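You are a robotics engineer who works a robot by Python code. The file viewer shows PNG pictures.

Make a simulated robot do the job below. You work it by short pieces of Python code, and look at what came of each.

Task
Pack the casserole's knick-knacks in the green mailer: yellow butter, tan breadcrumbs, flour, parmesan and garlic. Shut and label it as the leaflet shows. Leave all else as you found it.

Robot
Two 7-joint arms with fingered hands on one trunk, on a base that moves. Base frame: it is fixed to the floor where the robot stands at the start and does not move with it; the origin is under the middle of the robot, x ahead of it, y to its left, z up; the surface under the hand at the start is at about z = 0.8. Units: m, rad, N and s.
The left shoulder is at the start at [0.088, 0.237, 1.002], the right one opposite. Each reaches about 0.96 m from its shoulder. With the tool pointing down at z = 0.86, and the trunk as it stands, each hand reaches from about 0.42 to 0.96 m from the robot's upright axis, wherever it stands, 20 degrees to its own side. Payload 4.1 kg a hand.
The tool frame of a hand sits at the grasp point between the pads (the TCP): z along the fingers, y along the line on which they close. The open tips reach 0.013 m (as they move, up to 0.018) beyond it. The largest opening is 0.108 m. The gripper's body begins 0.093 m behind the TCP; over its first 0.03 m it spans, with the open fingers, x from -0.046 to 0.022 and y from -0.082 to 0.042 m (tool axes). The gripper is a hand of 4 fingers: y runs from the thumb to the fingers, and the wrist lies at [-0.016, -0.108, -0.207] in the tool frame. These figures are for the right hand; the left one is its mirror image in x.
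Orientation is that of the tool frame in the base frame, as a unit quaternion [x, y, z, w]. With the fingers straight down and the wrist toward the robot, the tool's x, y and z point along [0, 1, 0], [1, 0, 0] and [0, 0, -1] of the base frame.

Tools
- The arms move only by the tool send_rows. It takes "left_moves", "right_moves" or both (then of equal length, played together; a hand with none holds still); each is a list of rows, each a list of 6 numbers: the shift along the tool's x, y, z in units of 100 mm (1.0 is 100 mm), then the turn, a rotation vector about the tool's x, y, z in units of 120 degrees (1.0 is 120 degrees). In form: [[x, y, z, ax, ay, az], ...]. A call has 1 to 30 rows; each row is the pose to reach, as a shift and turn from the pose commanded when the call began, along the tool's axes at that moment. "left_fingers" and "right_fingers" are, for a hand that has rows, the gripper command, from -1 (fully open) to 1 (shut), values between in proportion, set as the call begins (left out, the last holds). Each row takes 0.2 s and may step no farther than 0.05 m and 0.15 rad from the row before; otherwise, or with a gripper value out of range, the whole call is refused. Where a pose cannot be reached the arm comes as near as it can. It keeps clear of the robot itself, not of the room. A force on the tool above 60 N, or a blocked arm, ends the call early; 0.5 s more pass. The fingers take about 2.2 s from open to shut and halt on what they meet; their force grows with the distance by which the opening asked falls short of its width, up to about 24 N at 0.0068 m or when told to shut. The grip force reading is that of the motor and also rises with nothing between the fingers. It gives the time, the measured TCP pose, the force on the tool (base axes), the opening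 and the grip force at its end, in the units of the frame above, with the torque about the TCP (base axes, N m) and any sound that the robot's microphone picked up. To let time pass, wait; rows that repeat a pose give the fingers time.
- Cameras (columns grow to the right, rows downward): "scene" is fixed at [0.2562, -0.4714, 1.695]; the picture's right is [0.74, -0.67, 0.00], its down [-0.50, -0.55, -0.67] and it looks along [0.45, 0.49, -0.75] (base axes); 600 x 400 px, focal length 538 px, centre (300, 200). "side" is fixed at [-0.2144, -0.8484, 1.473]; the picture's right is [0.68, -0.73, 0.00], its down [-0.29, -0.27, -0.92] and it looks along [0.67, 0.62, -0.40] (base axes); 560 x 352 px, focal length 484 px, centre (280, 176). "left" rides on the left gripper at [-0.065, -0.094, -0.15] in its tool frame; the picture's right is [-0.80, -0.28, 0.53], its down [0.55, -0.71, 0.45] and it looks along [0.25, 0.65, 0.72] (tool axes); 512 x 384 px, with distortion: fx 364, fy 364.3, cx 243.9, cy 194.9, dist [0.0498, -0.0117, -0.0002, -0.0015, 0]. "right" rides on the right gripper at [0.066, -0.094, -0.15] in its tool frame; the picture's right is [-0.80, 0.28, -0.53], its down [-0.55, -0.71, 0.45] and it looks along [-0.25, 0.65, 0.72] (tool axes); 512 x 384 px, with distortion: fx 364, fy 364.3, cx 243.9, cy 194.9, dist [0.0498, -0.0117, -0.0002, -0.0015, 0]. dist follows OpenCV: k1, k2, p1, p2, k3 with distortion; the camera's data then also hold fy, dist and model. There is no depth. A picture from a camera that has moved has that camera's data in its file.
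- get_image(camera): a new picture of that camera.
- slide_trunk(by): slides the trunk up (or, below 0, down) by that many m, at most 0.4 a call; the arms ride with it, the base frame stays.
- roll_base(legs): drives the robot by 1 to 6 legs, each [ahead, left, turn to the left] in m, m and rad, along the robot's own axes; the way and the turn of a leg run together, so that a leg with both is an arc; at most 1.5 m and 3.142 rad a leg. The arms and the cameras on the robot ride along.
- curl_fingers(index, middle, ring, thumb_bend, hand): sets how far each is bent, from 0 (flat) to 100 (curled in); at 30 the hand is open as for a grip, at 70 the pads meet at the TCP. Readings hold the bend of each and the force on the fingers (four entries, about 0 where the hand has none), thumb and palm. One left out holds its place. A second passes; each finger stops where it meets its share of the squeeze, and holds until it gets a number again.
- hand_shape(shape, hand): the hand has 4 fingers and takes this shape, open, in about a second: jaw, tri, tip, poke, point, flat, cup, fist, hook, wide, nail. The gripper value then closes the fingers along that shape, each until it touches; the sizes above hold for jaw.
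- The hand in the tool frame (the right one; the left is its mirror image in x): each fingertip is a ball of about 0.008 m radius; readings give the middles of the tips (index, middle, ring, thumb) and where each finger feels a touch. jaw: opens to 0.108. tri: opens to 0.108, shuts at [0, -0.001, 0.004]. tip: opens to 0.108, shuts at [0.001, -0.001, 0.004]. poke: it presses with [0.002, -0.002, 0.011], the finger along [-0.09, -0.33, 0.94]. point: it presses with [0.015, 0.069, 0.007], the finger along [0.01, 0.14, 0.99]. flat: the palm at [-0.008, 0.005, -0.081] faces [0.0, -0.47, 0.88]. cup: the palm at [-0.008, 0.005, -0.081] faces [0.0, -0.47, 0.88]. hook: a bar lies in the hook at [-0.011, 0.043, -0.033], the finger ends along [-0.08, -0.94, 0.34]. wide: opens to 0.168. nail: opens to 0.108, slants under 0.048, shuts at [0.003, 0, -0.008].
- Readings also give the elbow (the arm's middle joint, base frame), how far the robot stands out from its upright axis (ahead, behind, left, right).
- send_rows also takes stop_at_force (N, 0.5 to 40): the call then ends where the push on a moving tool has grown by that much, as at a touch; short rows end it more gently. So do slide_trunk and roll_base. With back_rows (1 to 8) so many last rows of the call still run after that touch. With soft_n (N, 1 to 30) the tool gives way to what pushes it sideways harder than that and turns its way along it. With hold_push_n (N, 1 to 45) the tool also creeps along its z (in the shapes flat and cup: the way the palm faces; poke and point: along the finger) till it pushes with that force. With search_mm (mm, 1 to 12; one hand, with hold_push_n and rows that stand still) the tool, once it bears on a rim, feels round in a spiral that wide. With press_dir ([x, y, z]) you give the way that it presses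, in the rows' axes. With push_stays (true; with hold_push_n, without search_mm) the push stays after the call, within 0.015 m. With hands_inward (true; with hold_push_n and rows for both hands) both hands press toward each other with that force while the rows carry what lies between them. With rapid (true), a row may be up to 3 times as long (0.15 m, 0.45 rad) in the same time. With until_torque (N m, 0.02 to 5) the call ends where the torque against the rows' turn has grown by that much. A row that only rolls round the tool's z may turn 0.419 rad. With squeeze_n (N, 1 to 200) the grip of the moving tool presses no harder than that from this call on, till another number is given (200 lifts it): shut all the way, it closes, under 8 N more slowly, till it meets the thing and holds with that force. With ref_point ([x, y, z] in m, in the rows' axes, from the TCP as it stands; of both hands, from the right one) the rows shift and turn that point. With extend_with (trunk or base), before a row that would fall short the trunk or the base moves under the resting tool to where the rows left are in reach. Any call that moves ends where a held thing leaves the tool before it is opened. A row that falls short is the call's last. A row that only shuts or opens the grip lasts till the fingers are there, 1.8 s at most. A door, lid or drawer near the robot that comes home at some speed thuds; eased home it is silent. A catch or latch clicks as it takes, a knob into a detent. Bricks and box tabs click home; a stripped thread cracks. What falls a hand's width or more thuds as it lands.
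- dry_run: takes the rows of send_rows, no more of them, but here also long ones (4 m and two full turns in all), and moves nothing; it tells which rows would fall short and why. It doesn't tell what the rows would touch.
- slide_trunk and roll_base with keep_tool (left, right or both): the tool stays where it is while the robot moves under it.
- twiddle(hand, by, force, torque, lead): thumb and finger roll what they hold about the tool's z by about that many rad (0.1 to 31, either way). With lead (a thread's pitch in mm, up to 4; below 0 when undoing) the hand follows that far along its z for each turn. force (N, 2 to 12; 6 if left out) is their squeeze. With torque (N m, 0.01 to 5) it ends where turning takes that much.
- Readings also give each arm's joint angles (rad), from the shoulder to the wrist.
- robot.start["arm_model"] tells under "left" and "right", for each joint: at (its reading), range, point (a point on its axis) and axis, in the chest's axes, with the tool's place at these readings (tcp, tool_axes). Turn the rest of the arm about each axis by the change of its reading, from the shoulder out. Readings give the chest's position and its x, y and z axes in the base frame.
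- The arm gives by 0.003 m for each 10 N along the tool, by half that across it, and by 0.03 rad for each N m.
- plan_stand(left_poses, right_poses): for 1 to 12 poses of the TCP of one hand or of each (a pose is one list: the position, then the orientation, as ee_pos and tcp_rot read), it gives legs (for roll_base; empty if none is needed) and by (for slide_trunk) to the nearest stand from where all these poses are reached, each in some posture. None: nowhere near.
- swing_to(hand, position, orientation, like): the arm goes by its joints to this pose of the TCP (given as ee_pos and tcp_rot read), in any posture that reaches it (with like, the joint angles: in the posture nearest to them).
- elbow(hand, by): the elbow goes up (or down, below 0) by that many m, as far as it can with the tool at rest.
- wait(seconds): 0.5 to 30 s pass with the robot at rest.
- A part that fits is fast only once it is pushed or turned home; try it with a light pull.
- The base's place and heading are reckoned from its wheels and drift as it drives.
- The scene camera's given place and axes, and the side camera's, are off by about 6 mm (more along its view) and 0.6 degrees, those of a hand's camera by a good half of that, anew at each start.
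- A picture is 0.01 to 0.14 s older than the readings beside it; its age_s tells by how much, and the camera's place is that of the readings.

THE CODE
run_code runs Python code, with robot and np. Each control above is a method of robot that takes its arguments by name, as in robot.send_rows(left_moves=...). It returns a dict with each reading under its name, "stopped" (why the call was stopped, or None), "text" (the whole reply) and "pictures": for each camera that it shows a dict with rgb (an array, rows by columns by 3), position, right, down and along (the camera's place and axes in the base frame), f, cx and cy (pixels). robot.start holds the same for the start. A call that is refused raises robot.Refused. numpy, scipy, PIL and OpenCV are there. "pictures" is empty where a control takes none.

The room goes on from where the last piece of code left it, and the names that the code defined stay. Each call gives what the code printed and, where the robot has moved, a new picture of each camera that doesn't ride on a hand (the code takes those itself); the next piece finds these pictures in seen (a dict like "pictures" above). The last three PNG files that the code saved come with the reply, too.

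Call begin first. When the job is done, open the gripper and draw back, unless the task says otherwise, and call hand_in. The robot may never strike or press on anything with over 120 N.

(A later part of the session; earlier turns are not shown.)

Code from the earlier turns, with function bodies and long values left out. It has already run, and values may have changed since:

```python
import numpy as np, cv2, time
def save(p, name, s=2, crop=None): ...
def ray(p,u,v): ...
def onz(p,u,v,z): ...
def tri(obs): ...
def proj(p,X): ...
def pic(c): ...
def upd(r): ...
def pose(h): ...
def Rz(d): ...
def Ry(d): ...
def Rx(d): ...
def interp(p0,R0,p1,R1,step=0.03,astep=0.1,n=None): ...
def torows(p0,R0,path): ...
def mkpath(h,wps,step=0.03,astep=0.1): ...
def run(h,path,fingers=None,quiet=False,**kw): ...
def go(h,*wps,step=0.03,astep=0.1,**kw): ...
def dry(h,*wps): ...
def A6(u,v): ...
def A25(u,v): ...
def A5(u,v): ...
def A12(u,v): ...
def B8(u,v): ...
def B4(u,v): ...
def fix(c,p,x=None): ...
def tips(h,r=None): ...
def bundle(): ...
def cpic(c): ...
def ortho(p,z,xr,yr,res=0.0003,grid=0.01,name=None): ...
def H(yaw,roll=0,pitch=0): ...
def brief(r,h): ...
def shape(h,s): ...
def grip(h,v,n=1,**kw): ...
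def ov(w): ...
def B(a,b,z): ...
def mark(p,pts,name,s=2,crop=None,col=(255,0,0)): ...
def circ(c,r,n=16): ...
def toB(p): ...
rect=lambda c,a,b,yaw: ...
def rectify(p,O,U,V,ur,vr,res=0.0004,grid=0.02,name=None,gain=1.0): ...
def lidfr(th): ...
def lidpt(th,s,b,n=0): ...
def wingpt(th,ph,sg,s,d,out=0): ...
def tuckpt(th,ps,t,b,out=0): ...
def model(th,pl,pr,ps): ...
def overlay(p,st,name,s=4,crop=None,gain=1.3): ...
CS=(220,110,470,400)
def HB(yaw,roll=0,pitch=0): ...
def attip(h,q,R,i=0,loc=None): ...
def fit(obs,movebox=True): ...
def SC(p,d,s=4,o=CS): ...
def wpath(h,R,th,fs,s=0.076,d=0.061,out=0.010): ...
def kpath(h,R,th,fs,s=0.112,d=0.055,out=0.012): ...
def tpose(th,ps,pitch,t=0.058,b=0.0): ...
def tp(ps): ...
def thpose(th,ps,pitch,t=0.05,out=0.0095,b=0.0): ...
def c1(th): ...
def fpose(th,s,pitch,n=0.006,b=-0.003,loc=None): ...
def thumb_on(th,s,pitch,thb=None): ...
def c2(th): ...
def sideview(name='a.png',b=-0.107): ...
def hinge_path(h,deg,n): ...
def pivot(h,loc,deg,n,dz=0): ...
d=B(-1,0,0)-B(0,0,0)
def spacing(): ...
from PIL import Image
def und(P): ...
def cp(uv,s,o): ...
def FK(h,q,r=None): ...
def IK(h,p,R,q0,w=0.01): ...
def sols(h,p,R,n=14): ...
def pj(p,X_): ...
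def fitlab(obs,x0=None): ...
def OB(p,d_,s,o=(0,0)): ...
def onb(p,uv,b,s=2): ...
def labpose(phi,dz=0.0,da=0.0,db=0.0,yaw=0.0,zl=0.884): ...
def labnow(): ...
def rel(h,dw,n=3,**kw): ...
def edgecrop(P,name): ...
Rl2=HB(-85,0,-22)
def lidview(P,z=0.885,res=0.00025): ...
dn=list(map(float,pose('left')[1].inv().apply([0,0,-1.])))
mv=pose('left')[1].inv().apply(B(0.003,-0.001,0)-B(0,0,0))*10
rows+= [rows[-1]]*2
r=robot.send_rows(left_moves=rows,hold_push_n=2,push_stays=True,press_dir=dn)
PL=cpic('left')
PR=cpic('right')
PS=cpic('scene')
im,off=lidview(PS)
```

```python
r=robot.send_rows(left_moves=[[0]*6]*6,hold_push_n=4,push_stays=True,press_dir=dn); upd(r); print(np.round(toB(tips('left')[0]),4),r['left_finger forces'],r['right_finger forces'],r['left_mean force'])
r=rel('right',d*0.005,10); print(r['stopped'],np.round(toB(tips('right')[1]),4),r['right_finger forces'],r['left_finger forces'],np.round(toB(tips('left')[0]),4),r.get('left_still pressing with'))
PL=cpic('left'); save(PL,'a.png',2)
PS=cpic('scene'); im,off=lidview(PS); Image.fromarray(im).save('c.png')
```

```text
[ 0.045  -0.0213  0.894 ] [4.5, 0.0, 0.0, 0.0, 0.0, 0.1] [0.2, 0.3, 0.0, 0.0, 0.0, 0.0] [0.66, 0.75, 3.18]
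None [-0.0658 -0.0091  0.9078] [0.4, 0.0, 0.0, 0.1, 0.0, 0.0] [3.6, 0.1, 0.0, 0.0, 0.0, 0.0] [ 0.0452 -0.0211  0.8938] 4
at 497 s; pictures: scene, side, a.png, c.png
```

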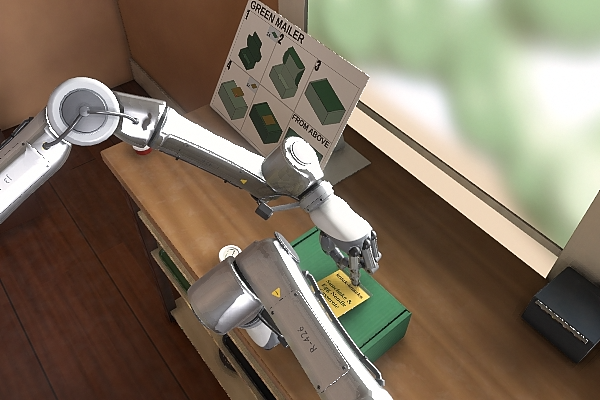

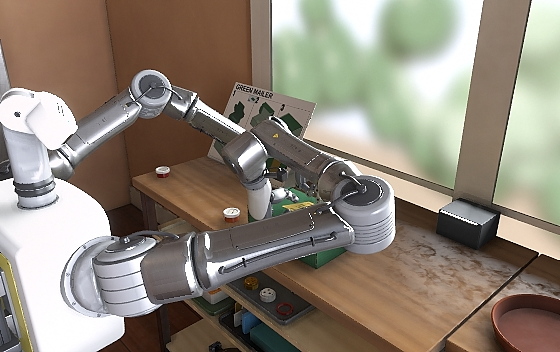

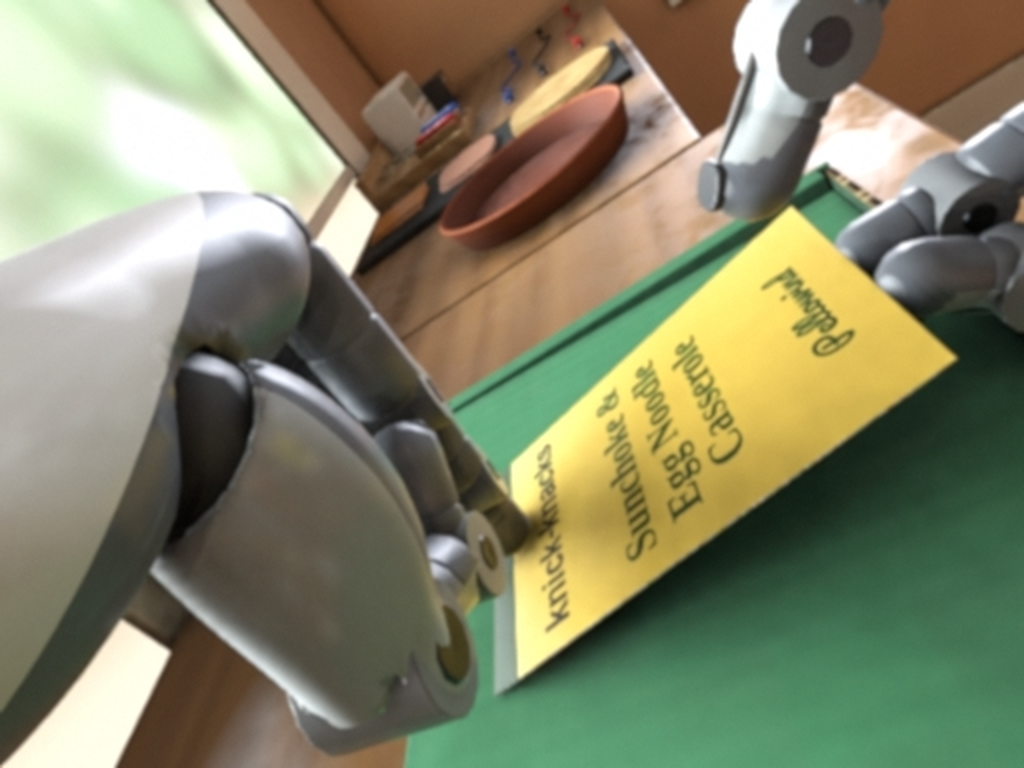

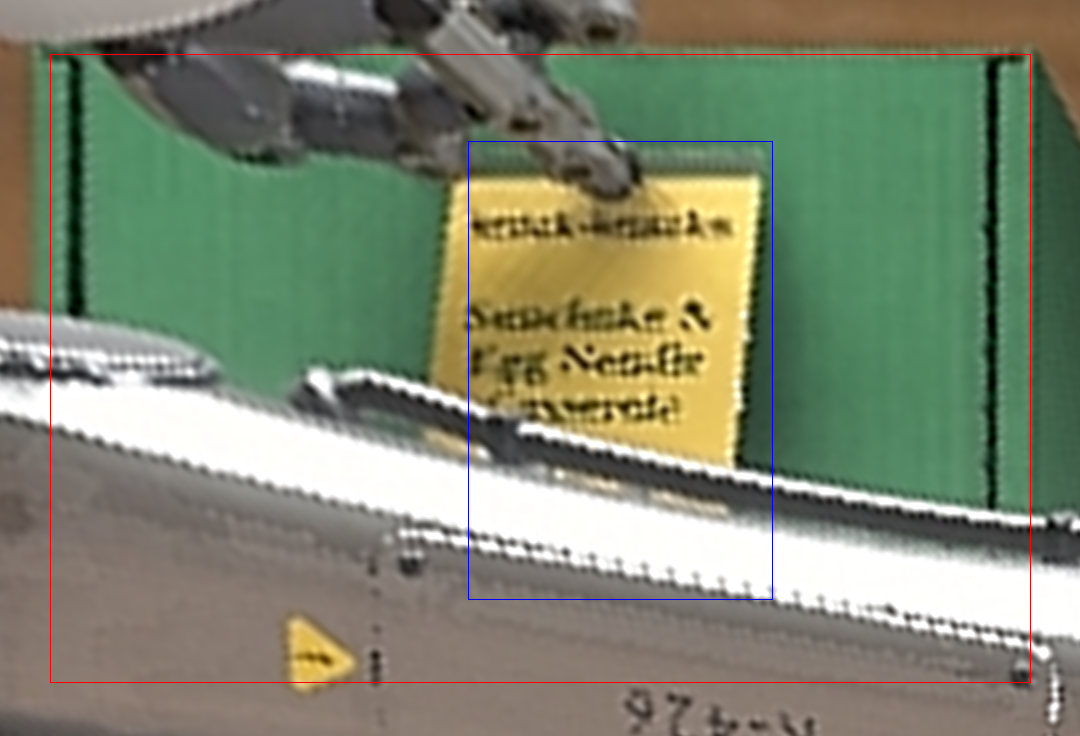

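```python
r=rel('right',d*0.008,12); print(r['stopped'],np.round(toB(tips('right')[1]),4),r['right_finger forces'],r['left_finger forces'],np.round(toB(tips('left')[0]),4),r.get('left_still pressing with'), [l for l in r['text'].split('\n') if 'sound' in l or 'heard' in l])
r=rel('right',d*0.03+np.array([0,0,0.01]),6); print(r['stopped'],r['left_finger forces'],np.round(toB(tips('left')[0]),4))
PL=cpic('left'); save(PL,'a.png',2); PR=cpic('right'); im,off=lidview(PR,0.884); Image.fromarray(im).save('b.png')
PS=cpic('scene'); im,off=lidview(PS); Image.fromarray(im).save('c.png')
```

```text
None [-0.0713 -0.0085  0.9071] [0.1, 0.0, 0.1, 0.1, 0.1, 0.0] [3.1, 0.0, 0.0, 0.0, 0.1, 0.0] [ 0.0425 -0.0195  0.8918] 4 []
None [4.7, 0.1, 0.1, 0.1, 0.0, 0.0] [ 0.0446 -0.021   0.8921]
at 502 s; pictures: scene, side, a.png, b.png, c.png
```

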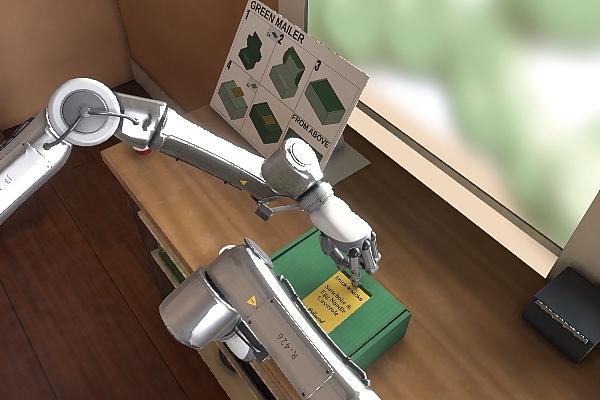

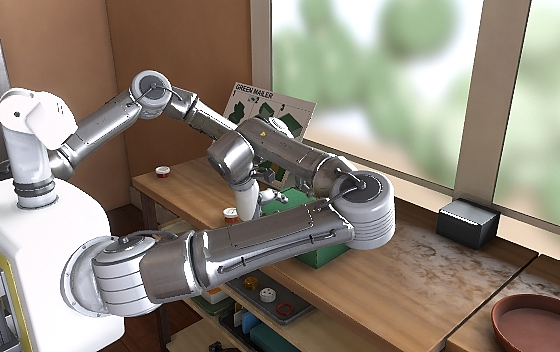

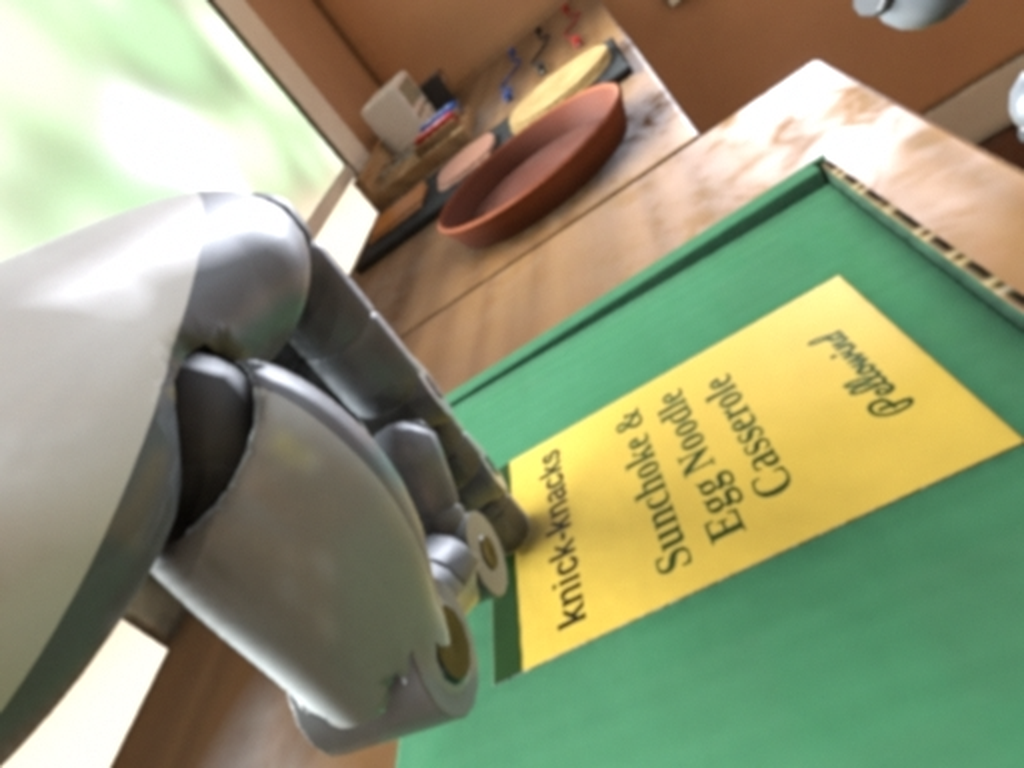

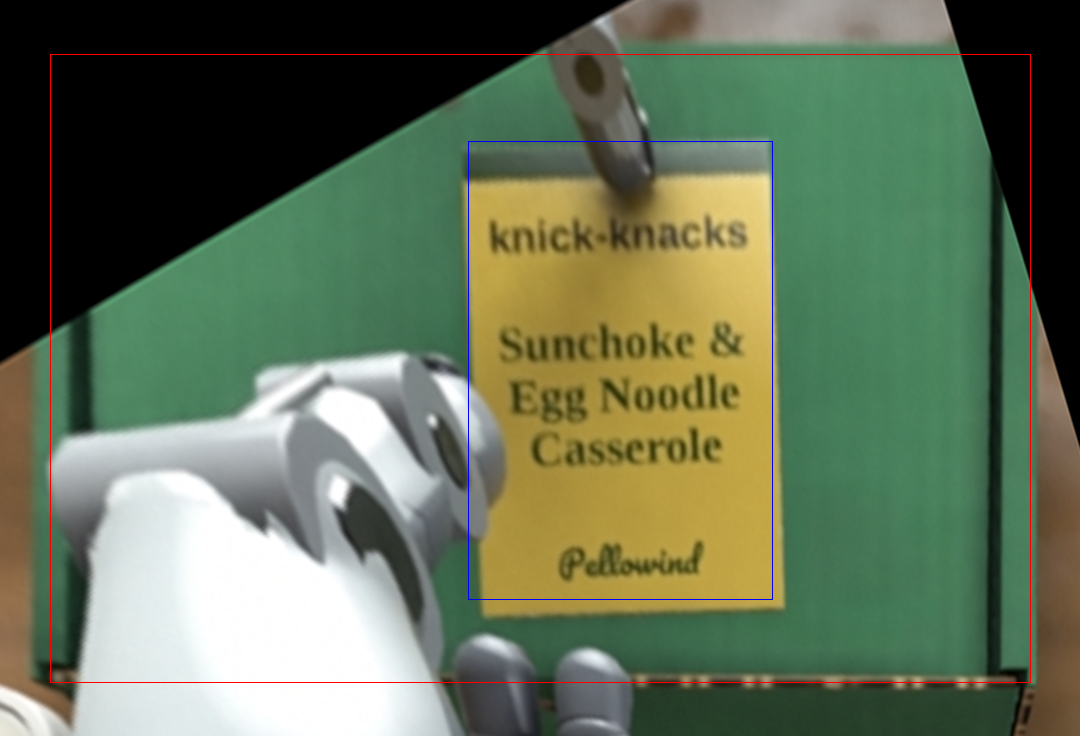

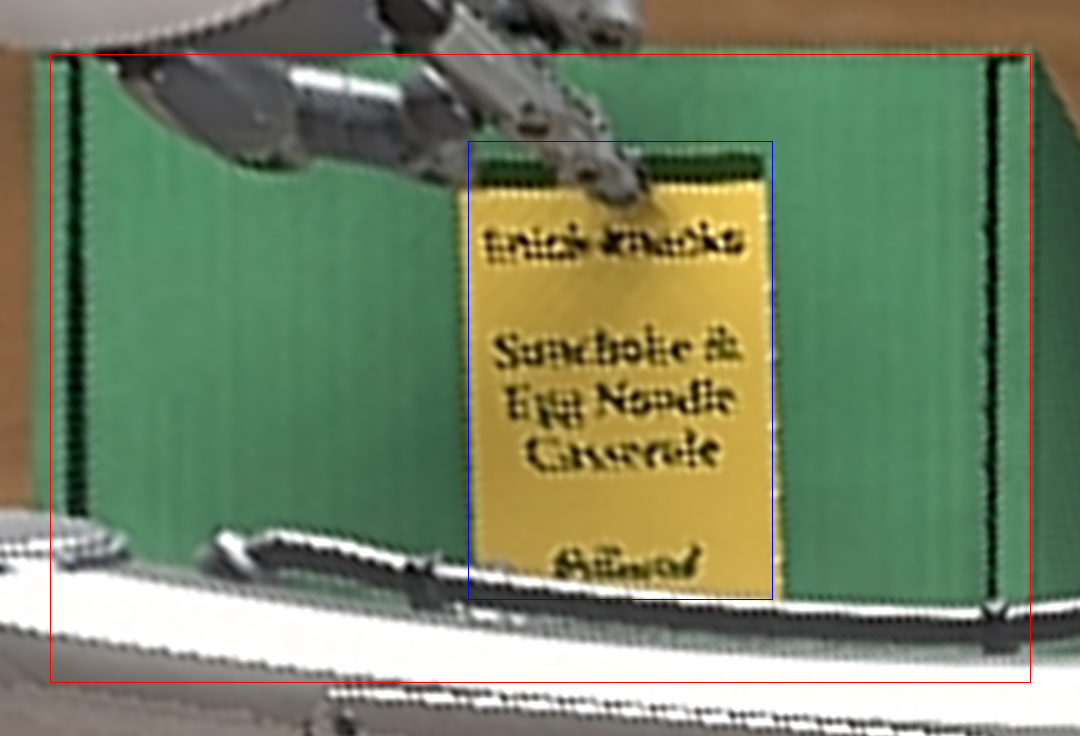

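```python
p,R=pose('right')
ws=[(p+d*0.02+np.array([0,-0.01,0.05]),R),(np.array([0.60,-0.36,1.03]),H(10,180,-110)),(np.array([0.64,-0.46,1.03]),H(15,180,-110))]
dry('right',*ws)
r=go('right',*ws,step=0.025); print(r['right_elbow'])
LCa,LCb=-0.004,-0.021
def press(a,b,f=5,n=8):
    t=toB(tips('left')[0]); 
    if t[2]<0.897: r=rel('left',[0,0,0.010],2)
    tgt=B(a+0.001,b+0.002,0.9005)
    p,R=pose('left'); r=go('left',(np.r_[tgt[:2],0.902],Rl2),step=0.02)
    r=rel('left',[0,0,-0.014],7,stop_at_force=1.5); z0=toB(tips('left')[0])[2]
    dn=list(map(float,pose('left')[1].inv().apply([0,0,-1.])))
    r=robot.send_rows(left_moves=[[0]*6]*n,hold_push_n=f,press_dir=dn); upd(r)
    print('PRESS',np.round(toB(tips('left')[0]),4),'touch z',round(z0,4),r['left_mean force'],r['left_finger forces'][0],[l for l in r['text'].split('\n') if 'sound' in l or 'heard' in l or 'click' in l])
press(LCa,LCb,6,10)
PL=cpic('left'); save(PL,'a.png',2)
PS=cpic('scene'); im,off=lidview(PS); Image.fromarray(im).save('c.png')
```

```text
every row is in reach
right fingertips at the last pose, as now bent (base frame): [[0.644, -0.467, 1.019], [0.638, -0.449, 1.02], [0.57, -0.449, 1.058], [0.653, -0.453, 1.056]]
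right t505.9 stop: None pos [ 0.638  -0.4609  1.0295] F [-0.5 -0.6 -0.1] open 0.0244 g 0.0 ff [0.1, 0.1, 0.0, 0.0, 0.0, 0.0]
   > left_still pressing with: 4
   > left_touch: [[-0.0046, 0.0032, 0.0112], -, -, -]
   > right joints allow a turn about the tool's z of: [3.665, -1.92]
[0.1776, -0.5953, 1.1102]
left t507.8 stop: None pos [ 0.6379 -0.1421  0.9007] F [-0.7  0.1  0.8] open 0.0 g 0.0 ff [0.0, 0.0, 0.1, 0.0, 0.0, 0.0]
   > left joints allow a turn about the tool's z of: [1.396, -3.665]
PRESS [-0.0036 -0.0198  0.8904] touch z 0.8918 [0.43, -0.97, 5.29] 6.6 []
at 512 s; pictures: scene, side, a.png, c.png
```

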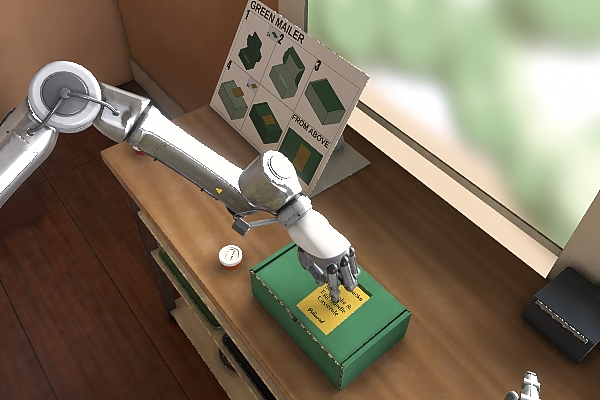

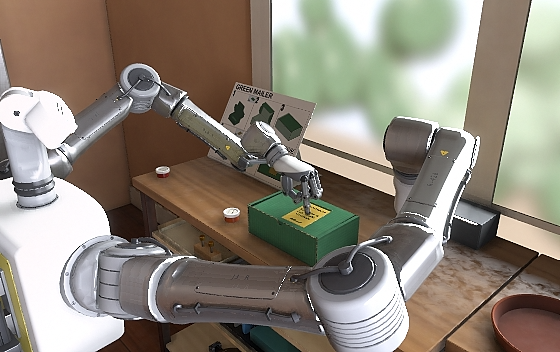

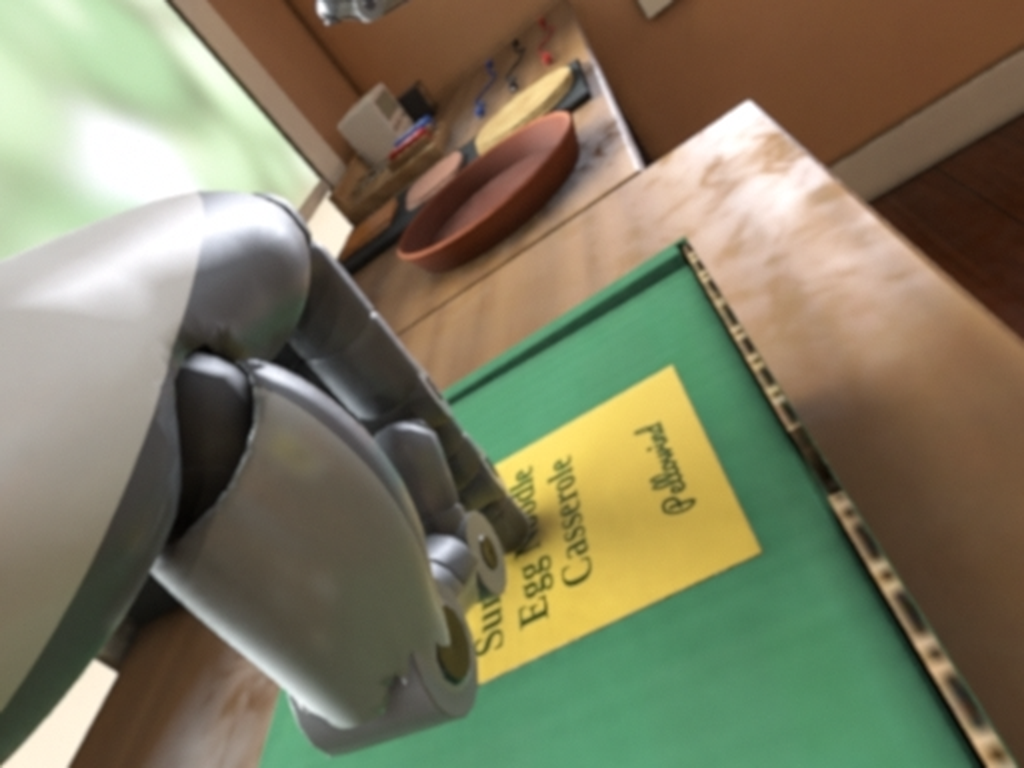

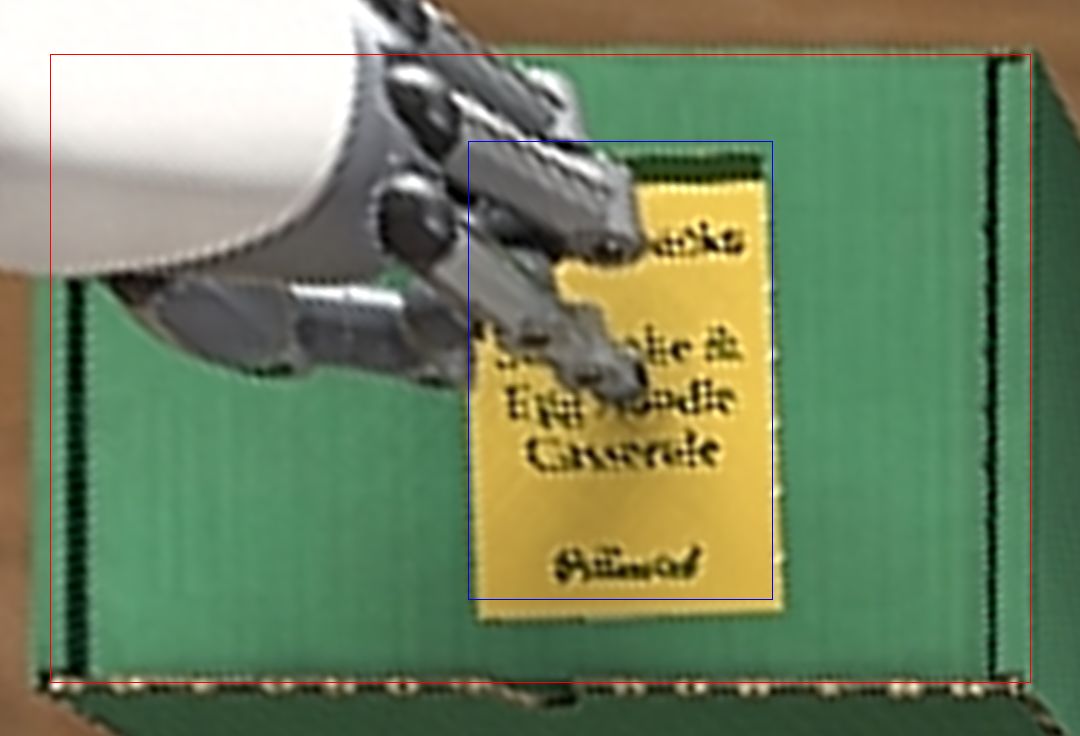

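```python
for a,b,f in [(0.040,0.006,5),(0.040,-0.045,5),(-0.004,-0.047,4),(-0.004,0.004,4)]:
    press(a,b,f,7)
press(-0.047,-0.023,3,7)
PL=cpic('left'); save(PL,'a.png',2)
PS=cpic('scene'); im,off=lidview(PS); Image.fromarray(im).save('c.png')
```

```text
left t513.8 stop: None pos [ 0.6805 -0.1181  0.9016] F [-0.2  0.9  0.1] open 0.0 g 0.1 ff [0.0, 0.0, 0.1, 0.0, 0.0, 0.0]
   > left joints allow a turn about the tool's z of: [1.047, -3.491]
PRESS [0.0384 0.0022 0.8908] touch z 0.8917 [-0.33, 0.78, 4.38] 4.8 []
left t519.1 stop: None pos [ 0.6785 -0.1667  0.9   ] F [-0.8 -0.5 -0.4] open 0.0 g 0.1 ff [0.0, 0.0, 0.1, 0.0, 0.0, 0.0]
   > left joints allow a turn about the tool's z of: [0.698, -3.142]
PRESS [ 0.0385 -0.0425  0.8921] touch z 0.8925 [0.2, -0.59, 4.43] 4.4 []
left t524.1 stop: None pos [ 0.6334 -0.1674  0.902 ] F [ 0.2 -0.8  0.1] open 0.0 g 0.0 ff [0.1, 0.0, 0.0, 0.0, 0.0, 0.0]
   > left joints allow a turn about the tool's z of: [1.396, -3.665]
PRESS [-0.0059 -0.0459  0.89  ] touch z 0.89 [-0.7, 0.6, 3.68] 3.1 []
left t529.2 stop: None pos [ 0.6383 -0.1191  0.9016] F [ 0.1  0.1 -0.5] open 0.0 g 0.0 ff [0.1, 0.0, 0.0, 0.1, 0.1, 0.0]
   > left joints allow a turn about the tool's z of: [5.411, -3.84]
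PRESS [-0.0047  0.0033  0.8909] touch z 0.89 [0.02, 0.24, 3.68] 4.7 []
left t534.6 stop: None pos [ 0.5947 -0.1446  0.9022] F [-0.2 -0.1 -1.3] open 0.0 g 0.0 ff [0.0, 0.1, 0.0, 0.0, 0.1, 0.0]
   > left joints allow a turn about the tool's z of: [6.283, -3.491]
PRESS [-0.0464 -0.023   0.8901] touch z 0.8898 [-0.15, -0.12, 2.93] 3.7 []
at 538 s; pictures: scene, side, a.png, c.png
```

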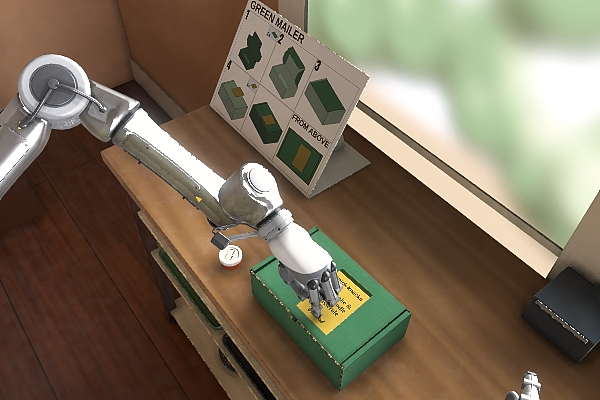

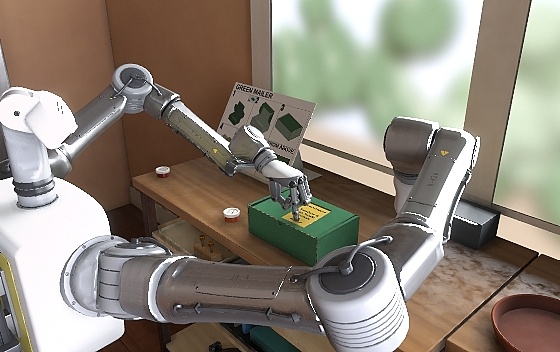

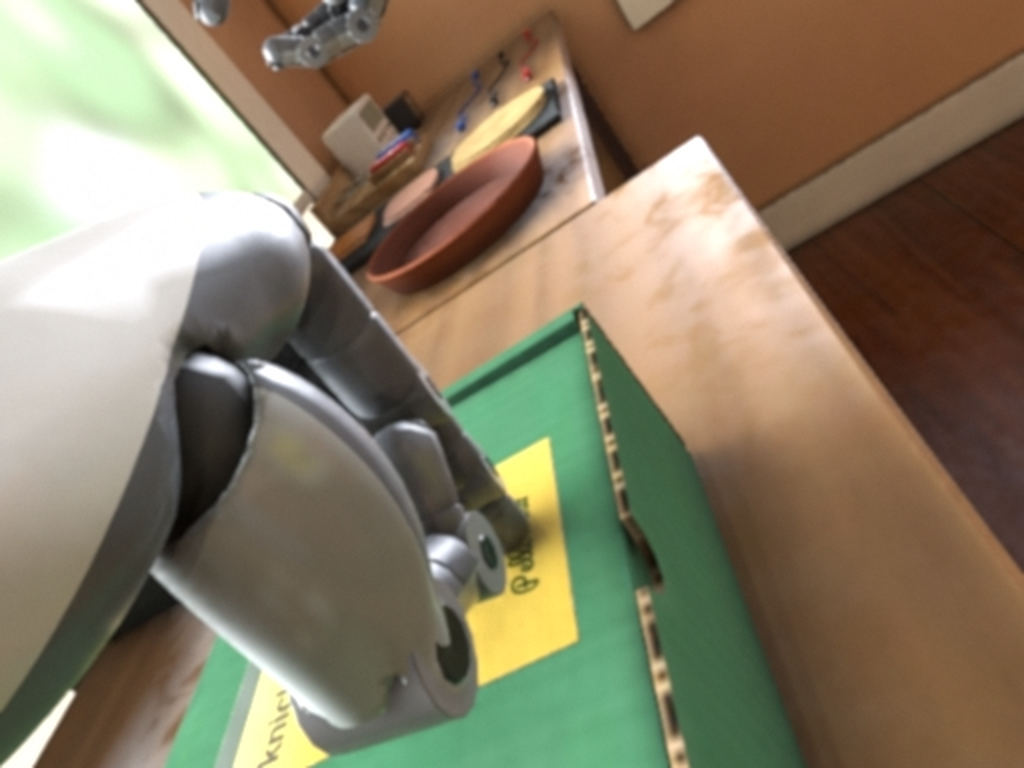

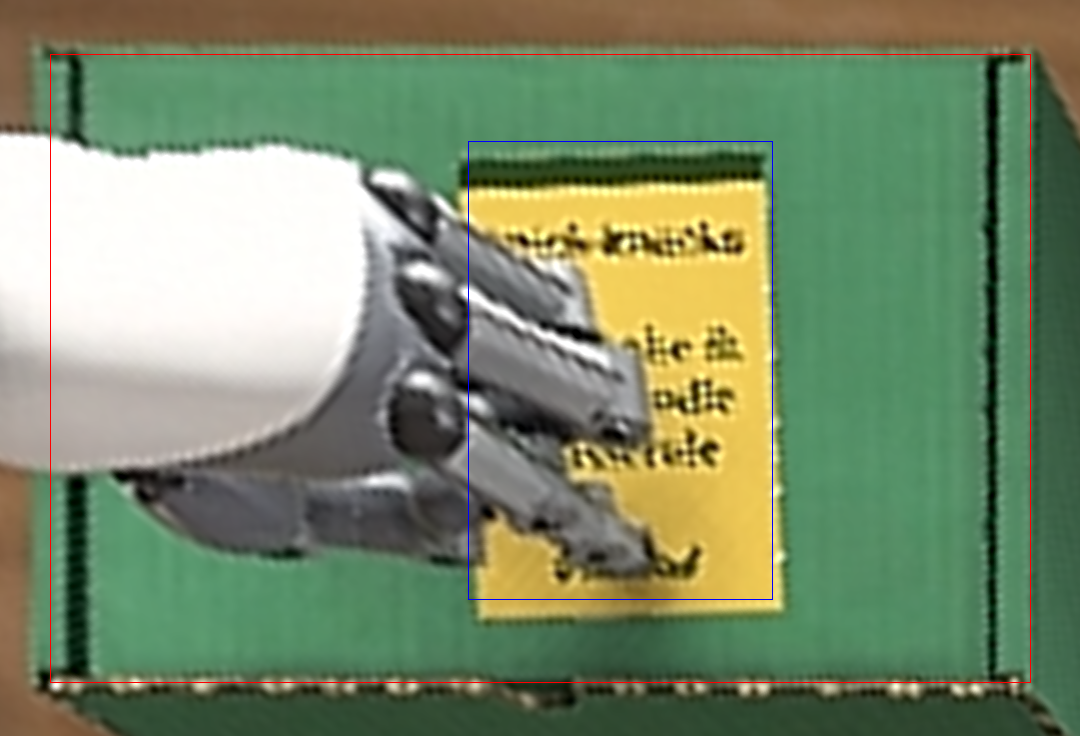

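```python
for a,b,f in [(-0.048,0.002,3.5),(-0.047,-0.049,3.5),(0.042,-0.020,11)]:
    press(a,b,f,8)
# smooth along the middle, far to near, with a light push
dn=list(map(float,pose('left')[1].inv().apply([0,0,-1.])))
r=robot.send_rows(left_moves=[[0]*6]*5,hold_push_n=3,press_dir=dn); upd(r)
mv=pose('left')[1].inv().apply(B(-0.085,-0.002,0)-B(0,0,0))*10
rows=[list(mv*(i+1)/20)+[0,0,0] for i in range(20)]
r=robot.send_rows(left_moves=rows,hold_push_n=3,press_dir=dn); upd(r); print(r['stopped'],np.round(toB(tips('left')[0]),4),r['left_wrist_force'])
r=rel('left',[0,0,0.03],3)
PL=cpic('left'); save(PL,'a.png',2)
PS=cpic('scene'); im,off=lidview(PS); Image.fromarray(im).save('c.png')
```

```text
left t540.0 stop: None pos [ 0.5931 -0.1192  0.9019] F [-0.1 -0.8  0.4] open 0.0 g 0.1 ff [0.1, 0.0, 0.1, 0.1, 0.0, 0.0]
   > left joints allow a turn about the tool's z of: [6.283, -3.665]
PRESS [-0.0474  0.0028  0.8891] touch z 0.8888 [-0.09, 0.13, 3.45] 4.3 []
left t545.7 stop: None pos [ 0.5926 -0.1706  0.9021] F [ 0.  -0.2 -0.4] open 0.0 g 0.0 ff [0.1, 0.0, 0.1, 0.0, 0.1, 0.1]
   > left joints allow a turn about the tool's z of: [6.283, -3.491]
PRESS [-0.0463 -0.0496  0.8889] touch z 0.89 [0.32, -0.03, 3.09] 3.5 []
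left t552.0 stop: None pos [ 0.6809 -0.1455  0.9014] F [-0.3  0.9 -0.5] open 0.0 g 0.1 ff [0.2, 0.0, 0.1, 0.1, 0.1, 0.1]
   > left joints allow a turn about the tool's z of: [0.873, -3.316]
PRESS [ 0.0401 -0.0202  0.8907] touch z 0.892 [-0.75, 1.12, 10.04] 10.7 []
None [-0.0463 -0.019   0.8896] [0.2, -0.1, 1.3]
at 562 s; pictures: scene, side, a.png, c.png
```

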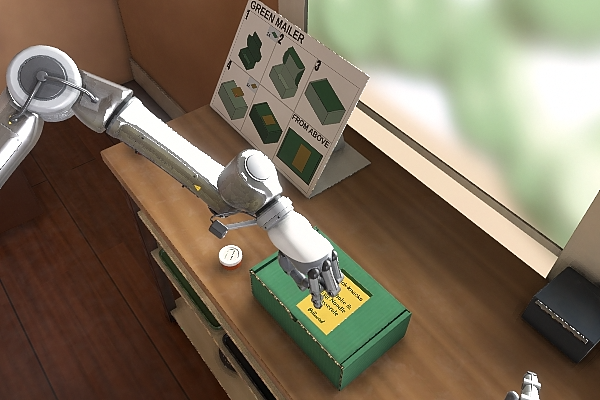

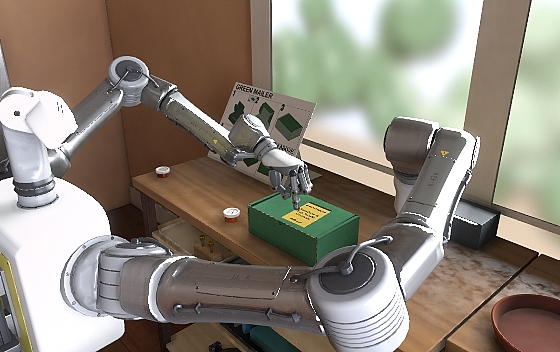

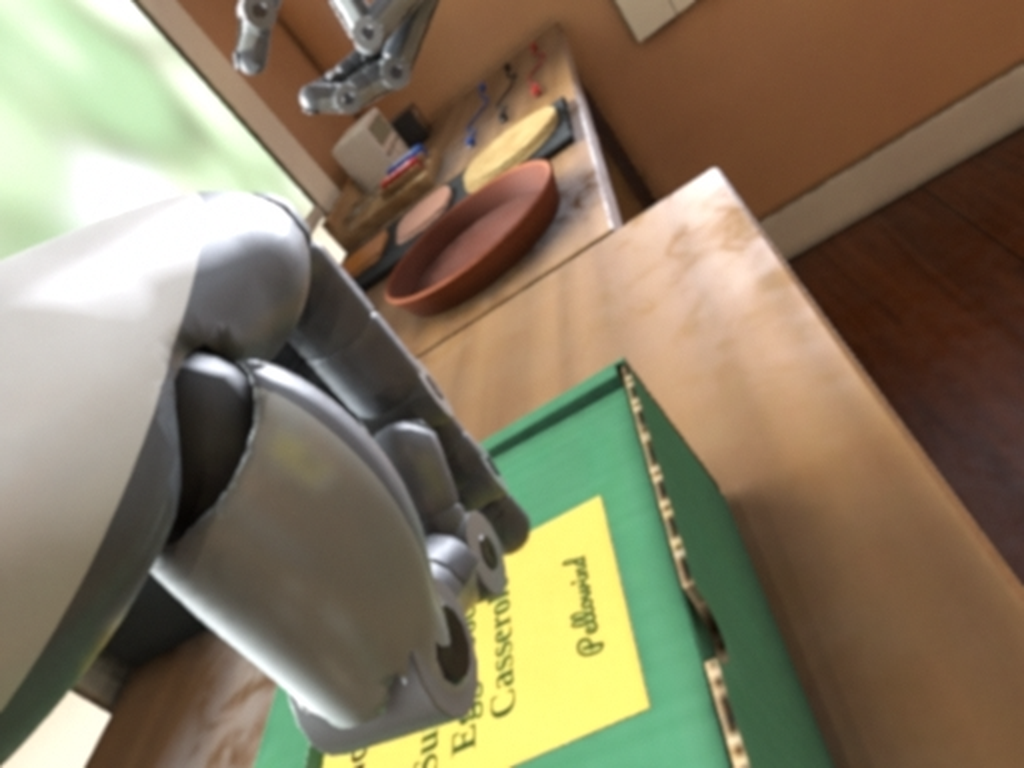

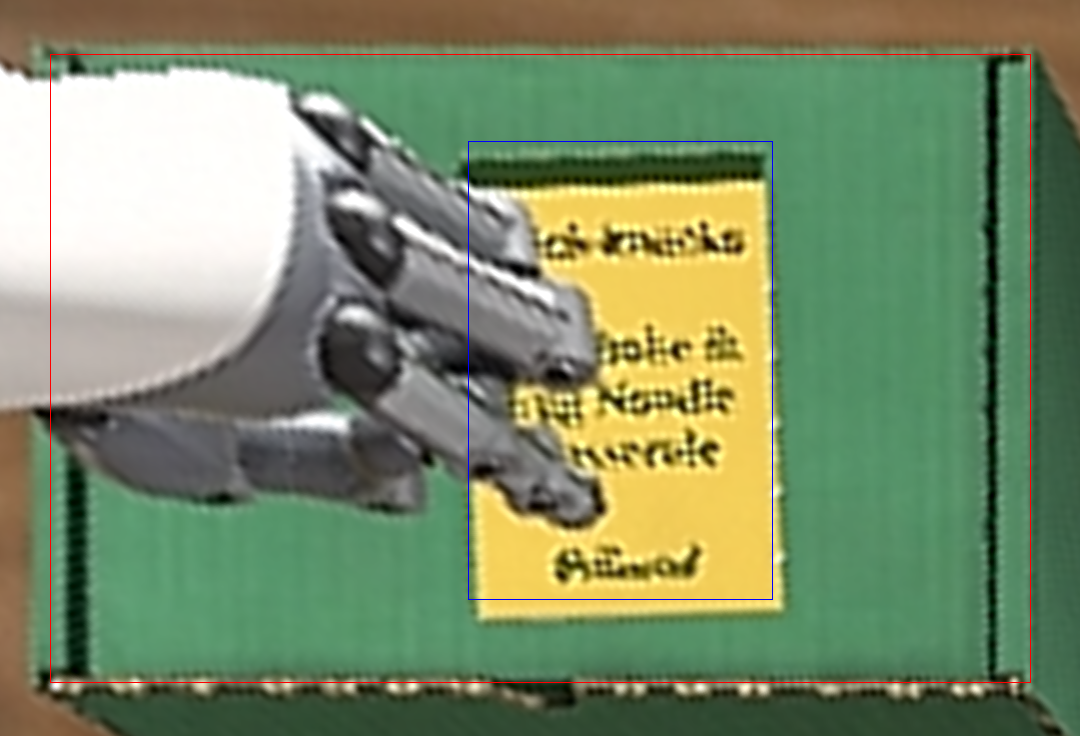

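```python
p,R=pose('left')
r=go('left',(p+np.array([0,0.02,0.06]),R),(np.array([0.60,0.05,1.02]),H(-60,0,-15)))
PL=cpic('left'); save(PL,'a.png',2)
r=go('left',(np.array([0.56,0.26,1.08]),H(-10,0,-15)))
shape('left','jaw'); shape('right','jaw')
r=robot.wait(seconds=5); upd(r); print(r['left_opening'],r['right_opening'],r['left_ee_pos'],r['right_ee_pos'])
PS=cpic('scene'); save(PS,'b.png',4,CS)
im,off=lidview(PS,0.883); Image.fromarray(im).save('c.png')
print('spice',pj(PS,np.array([0.582,0.091,0.825])),'tomato',pj(PS,np.array([0.628,0.498,0.825])))
```

```text
left t564.7 stop: None pos [0.5985 0.0518 1.0215] F [ 0.3 -0.6 -0.3] open 0.0 g 0.0 ff [0.0, 0.1, 0.0, 0.0, 0.0, 0.1]
   > left joints allow a turn about the tool's z of: [5.934, -3.316]
left t566.2 stop: None pos [0.5826 0.156  1.0489] F [-0.5  0.2  0.6] open 0.0 g 0.1 ff [0.0, 0.0, 0.0, 0.0, 0.1, 0.1]
   > left hand out of reach, approached as far as the arm can: row 5 (row 5: joint 3, 7 at its end (1 is at the shoulder); short by 0.009 m and 0.052 rad)
   > left joints allow a turn about the tool's z of: [6.283, 0.0]
  !! off target 0.1109 m 0.435 rad
[[-0.0054  0.0567  0.0053]
 [ 0.0099  0.0544  0.0045]
 [ 0.0288  0.0538  0.0024]
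 [ 0.0072 -0.058   0.0026]]
[[ 0.0089  0.0606  0.0039]
 [-0.0095  0.0553  0.0058]
 [-0.0306  0.0527  0.0016]
 [-0.007  -0.0603  0.002 ]]
0.1058 0.1054 [0.5823, 0.1559, 1.0491] [0.6382, -0.461, 1.0293]
spice [230.4022 255.2139] tomato [141.9393 142.9538]
at 573 s; pictures: scene, side, a.png, b.png, c.png
```

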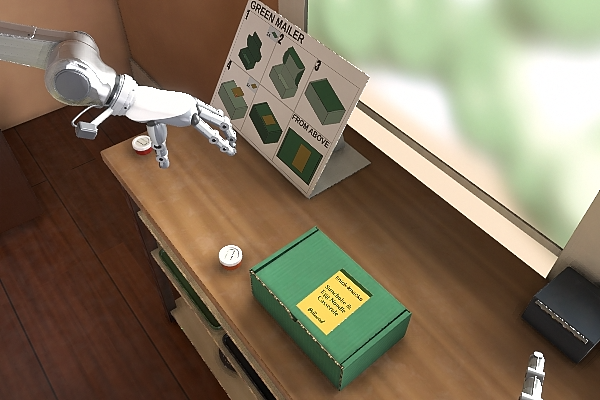

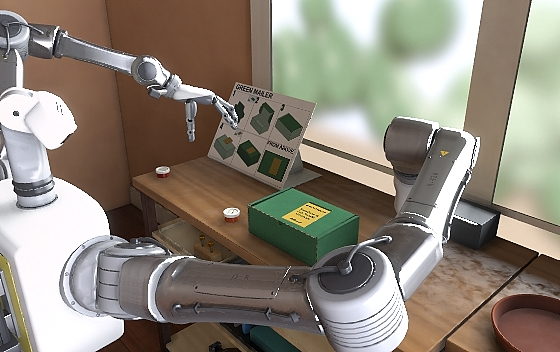

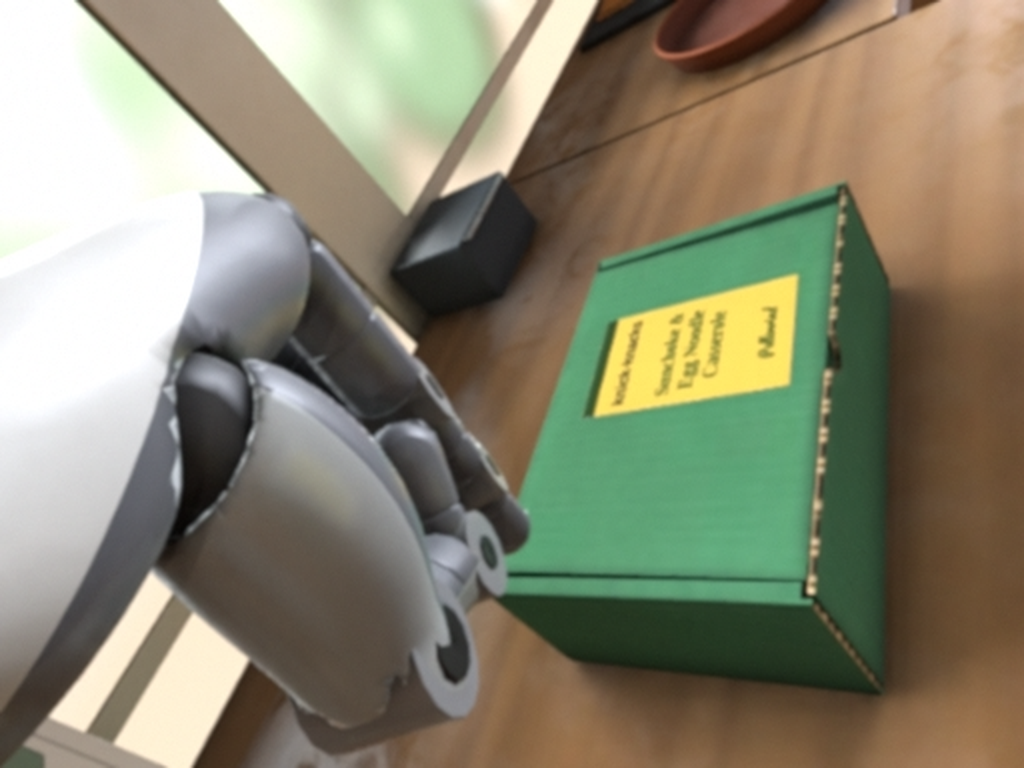

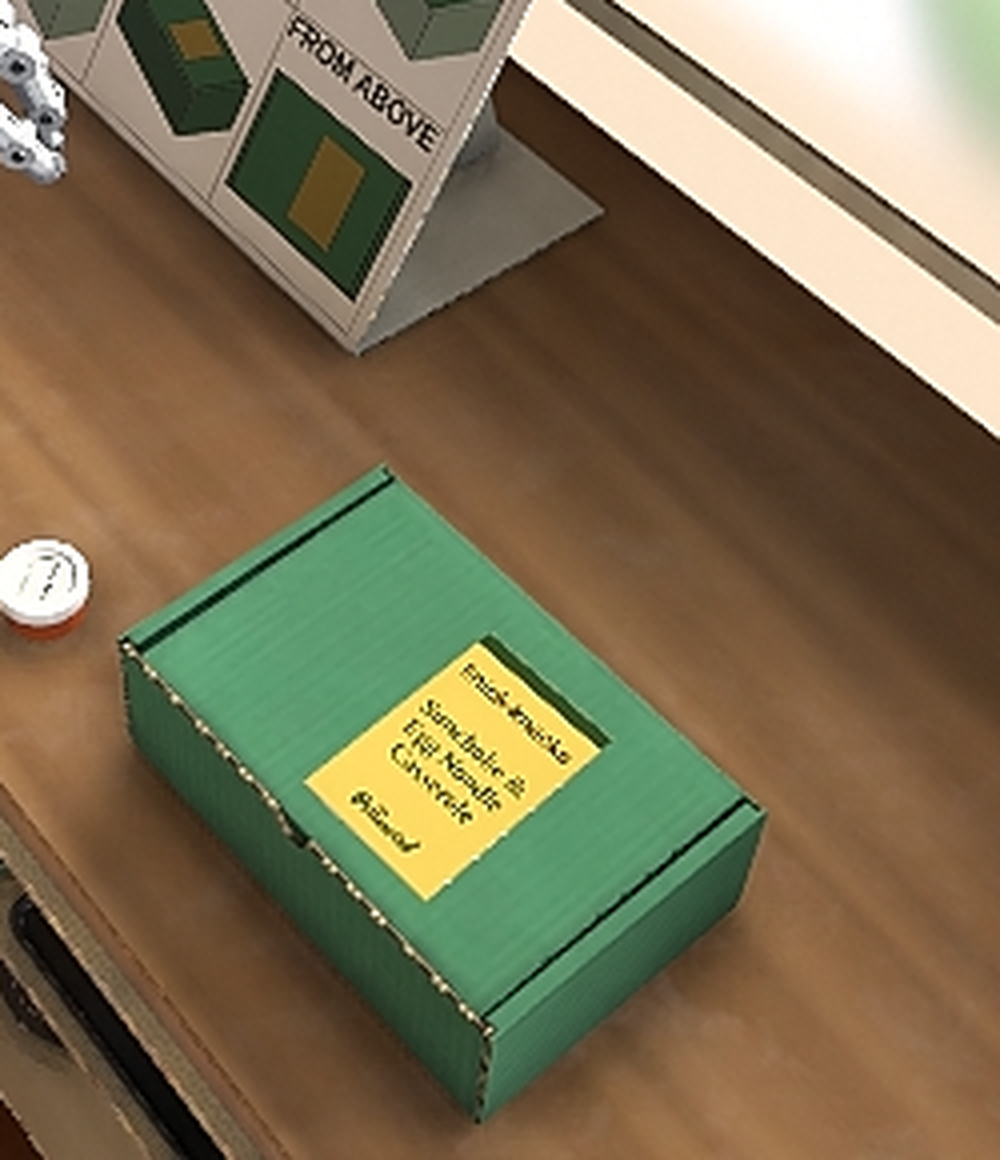

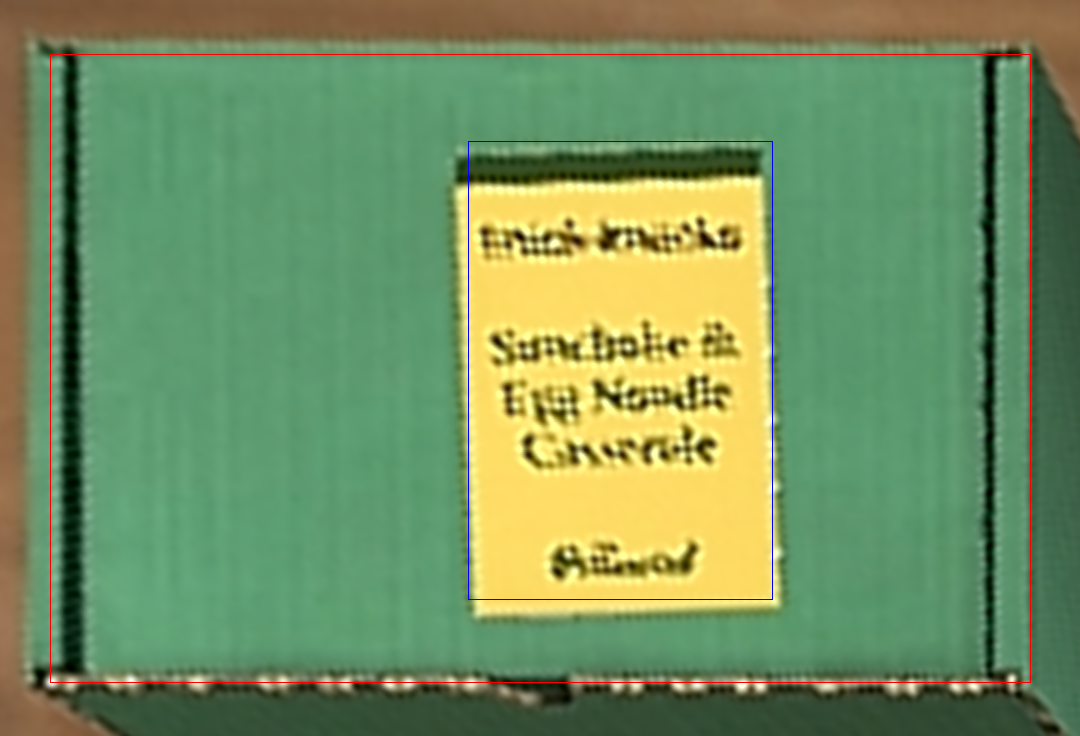

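```python
s0=robot.start['pictures']
a=np.hstack([s0['scene']['rgb'],cpic('scene')['rgb']]); Image.fromarray(a).resize((1500,500),Image.BICUBIC).save('a.png')
b=np.hstack([s0['side']['rgb'],cpic('side')['rgb']]); Image.fromarray(b).resize((1540,484),Image.BICUBIC).save('b.png')
```

```text
at 573 s; pictures: a.png, b.png
```

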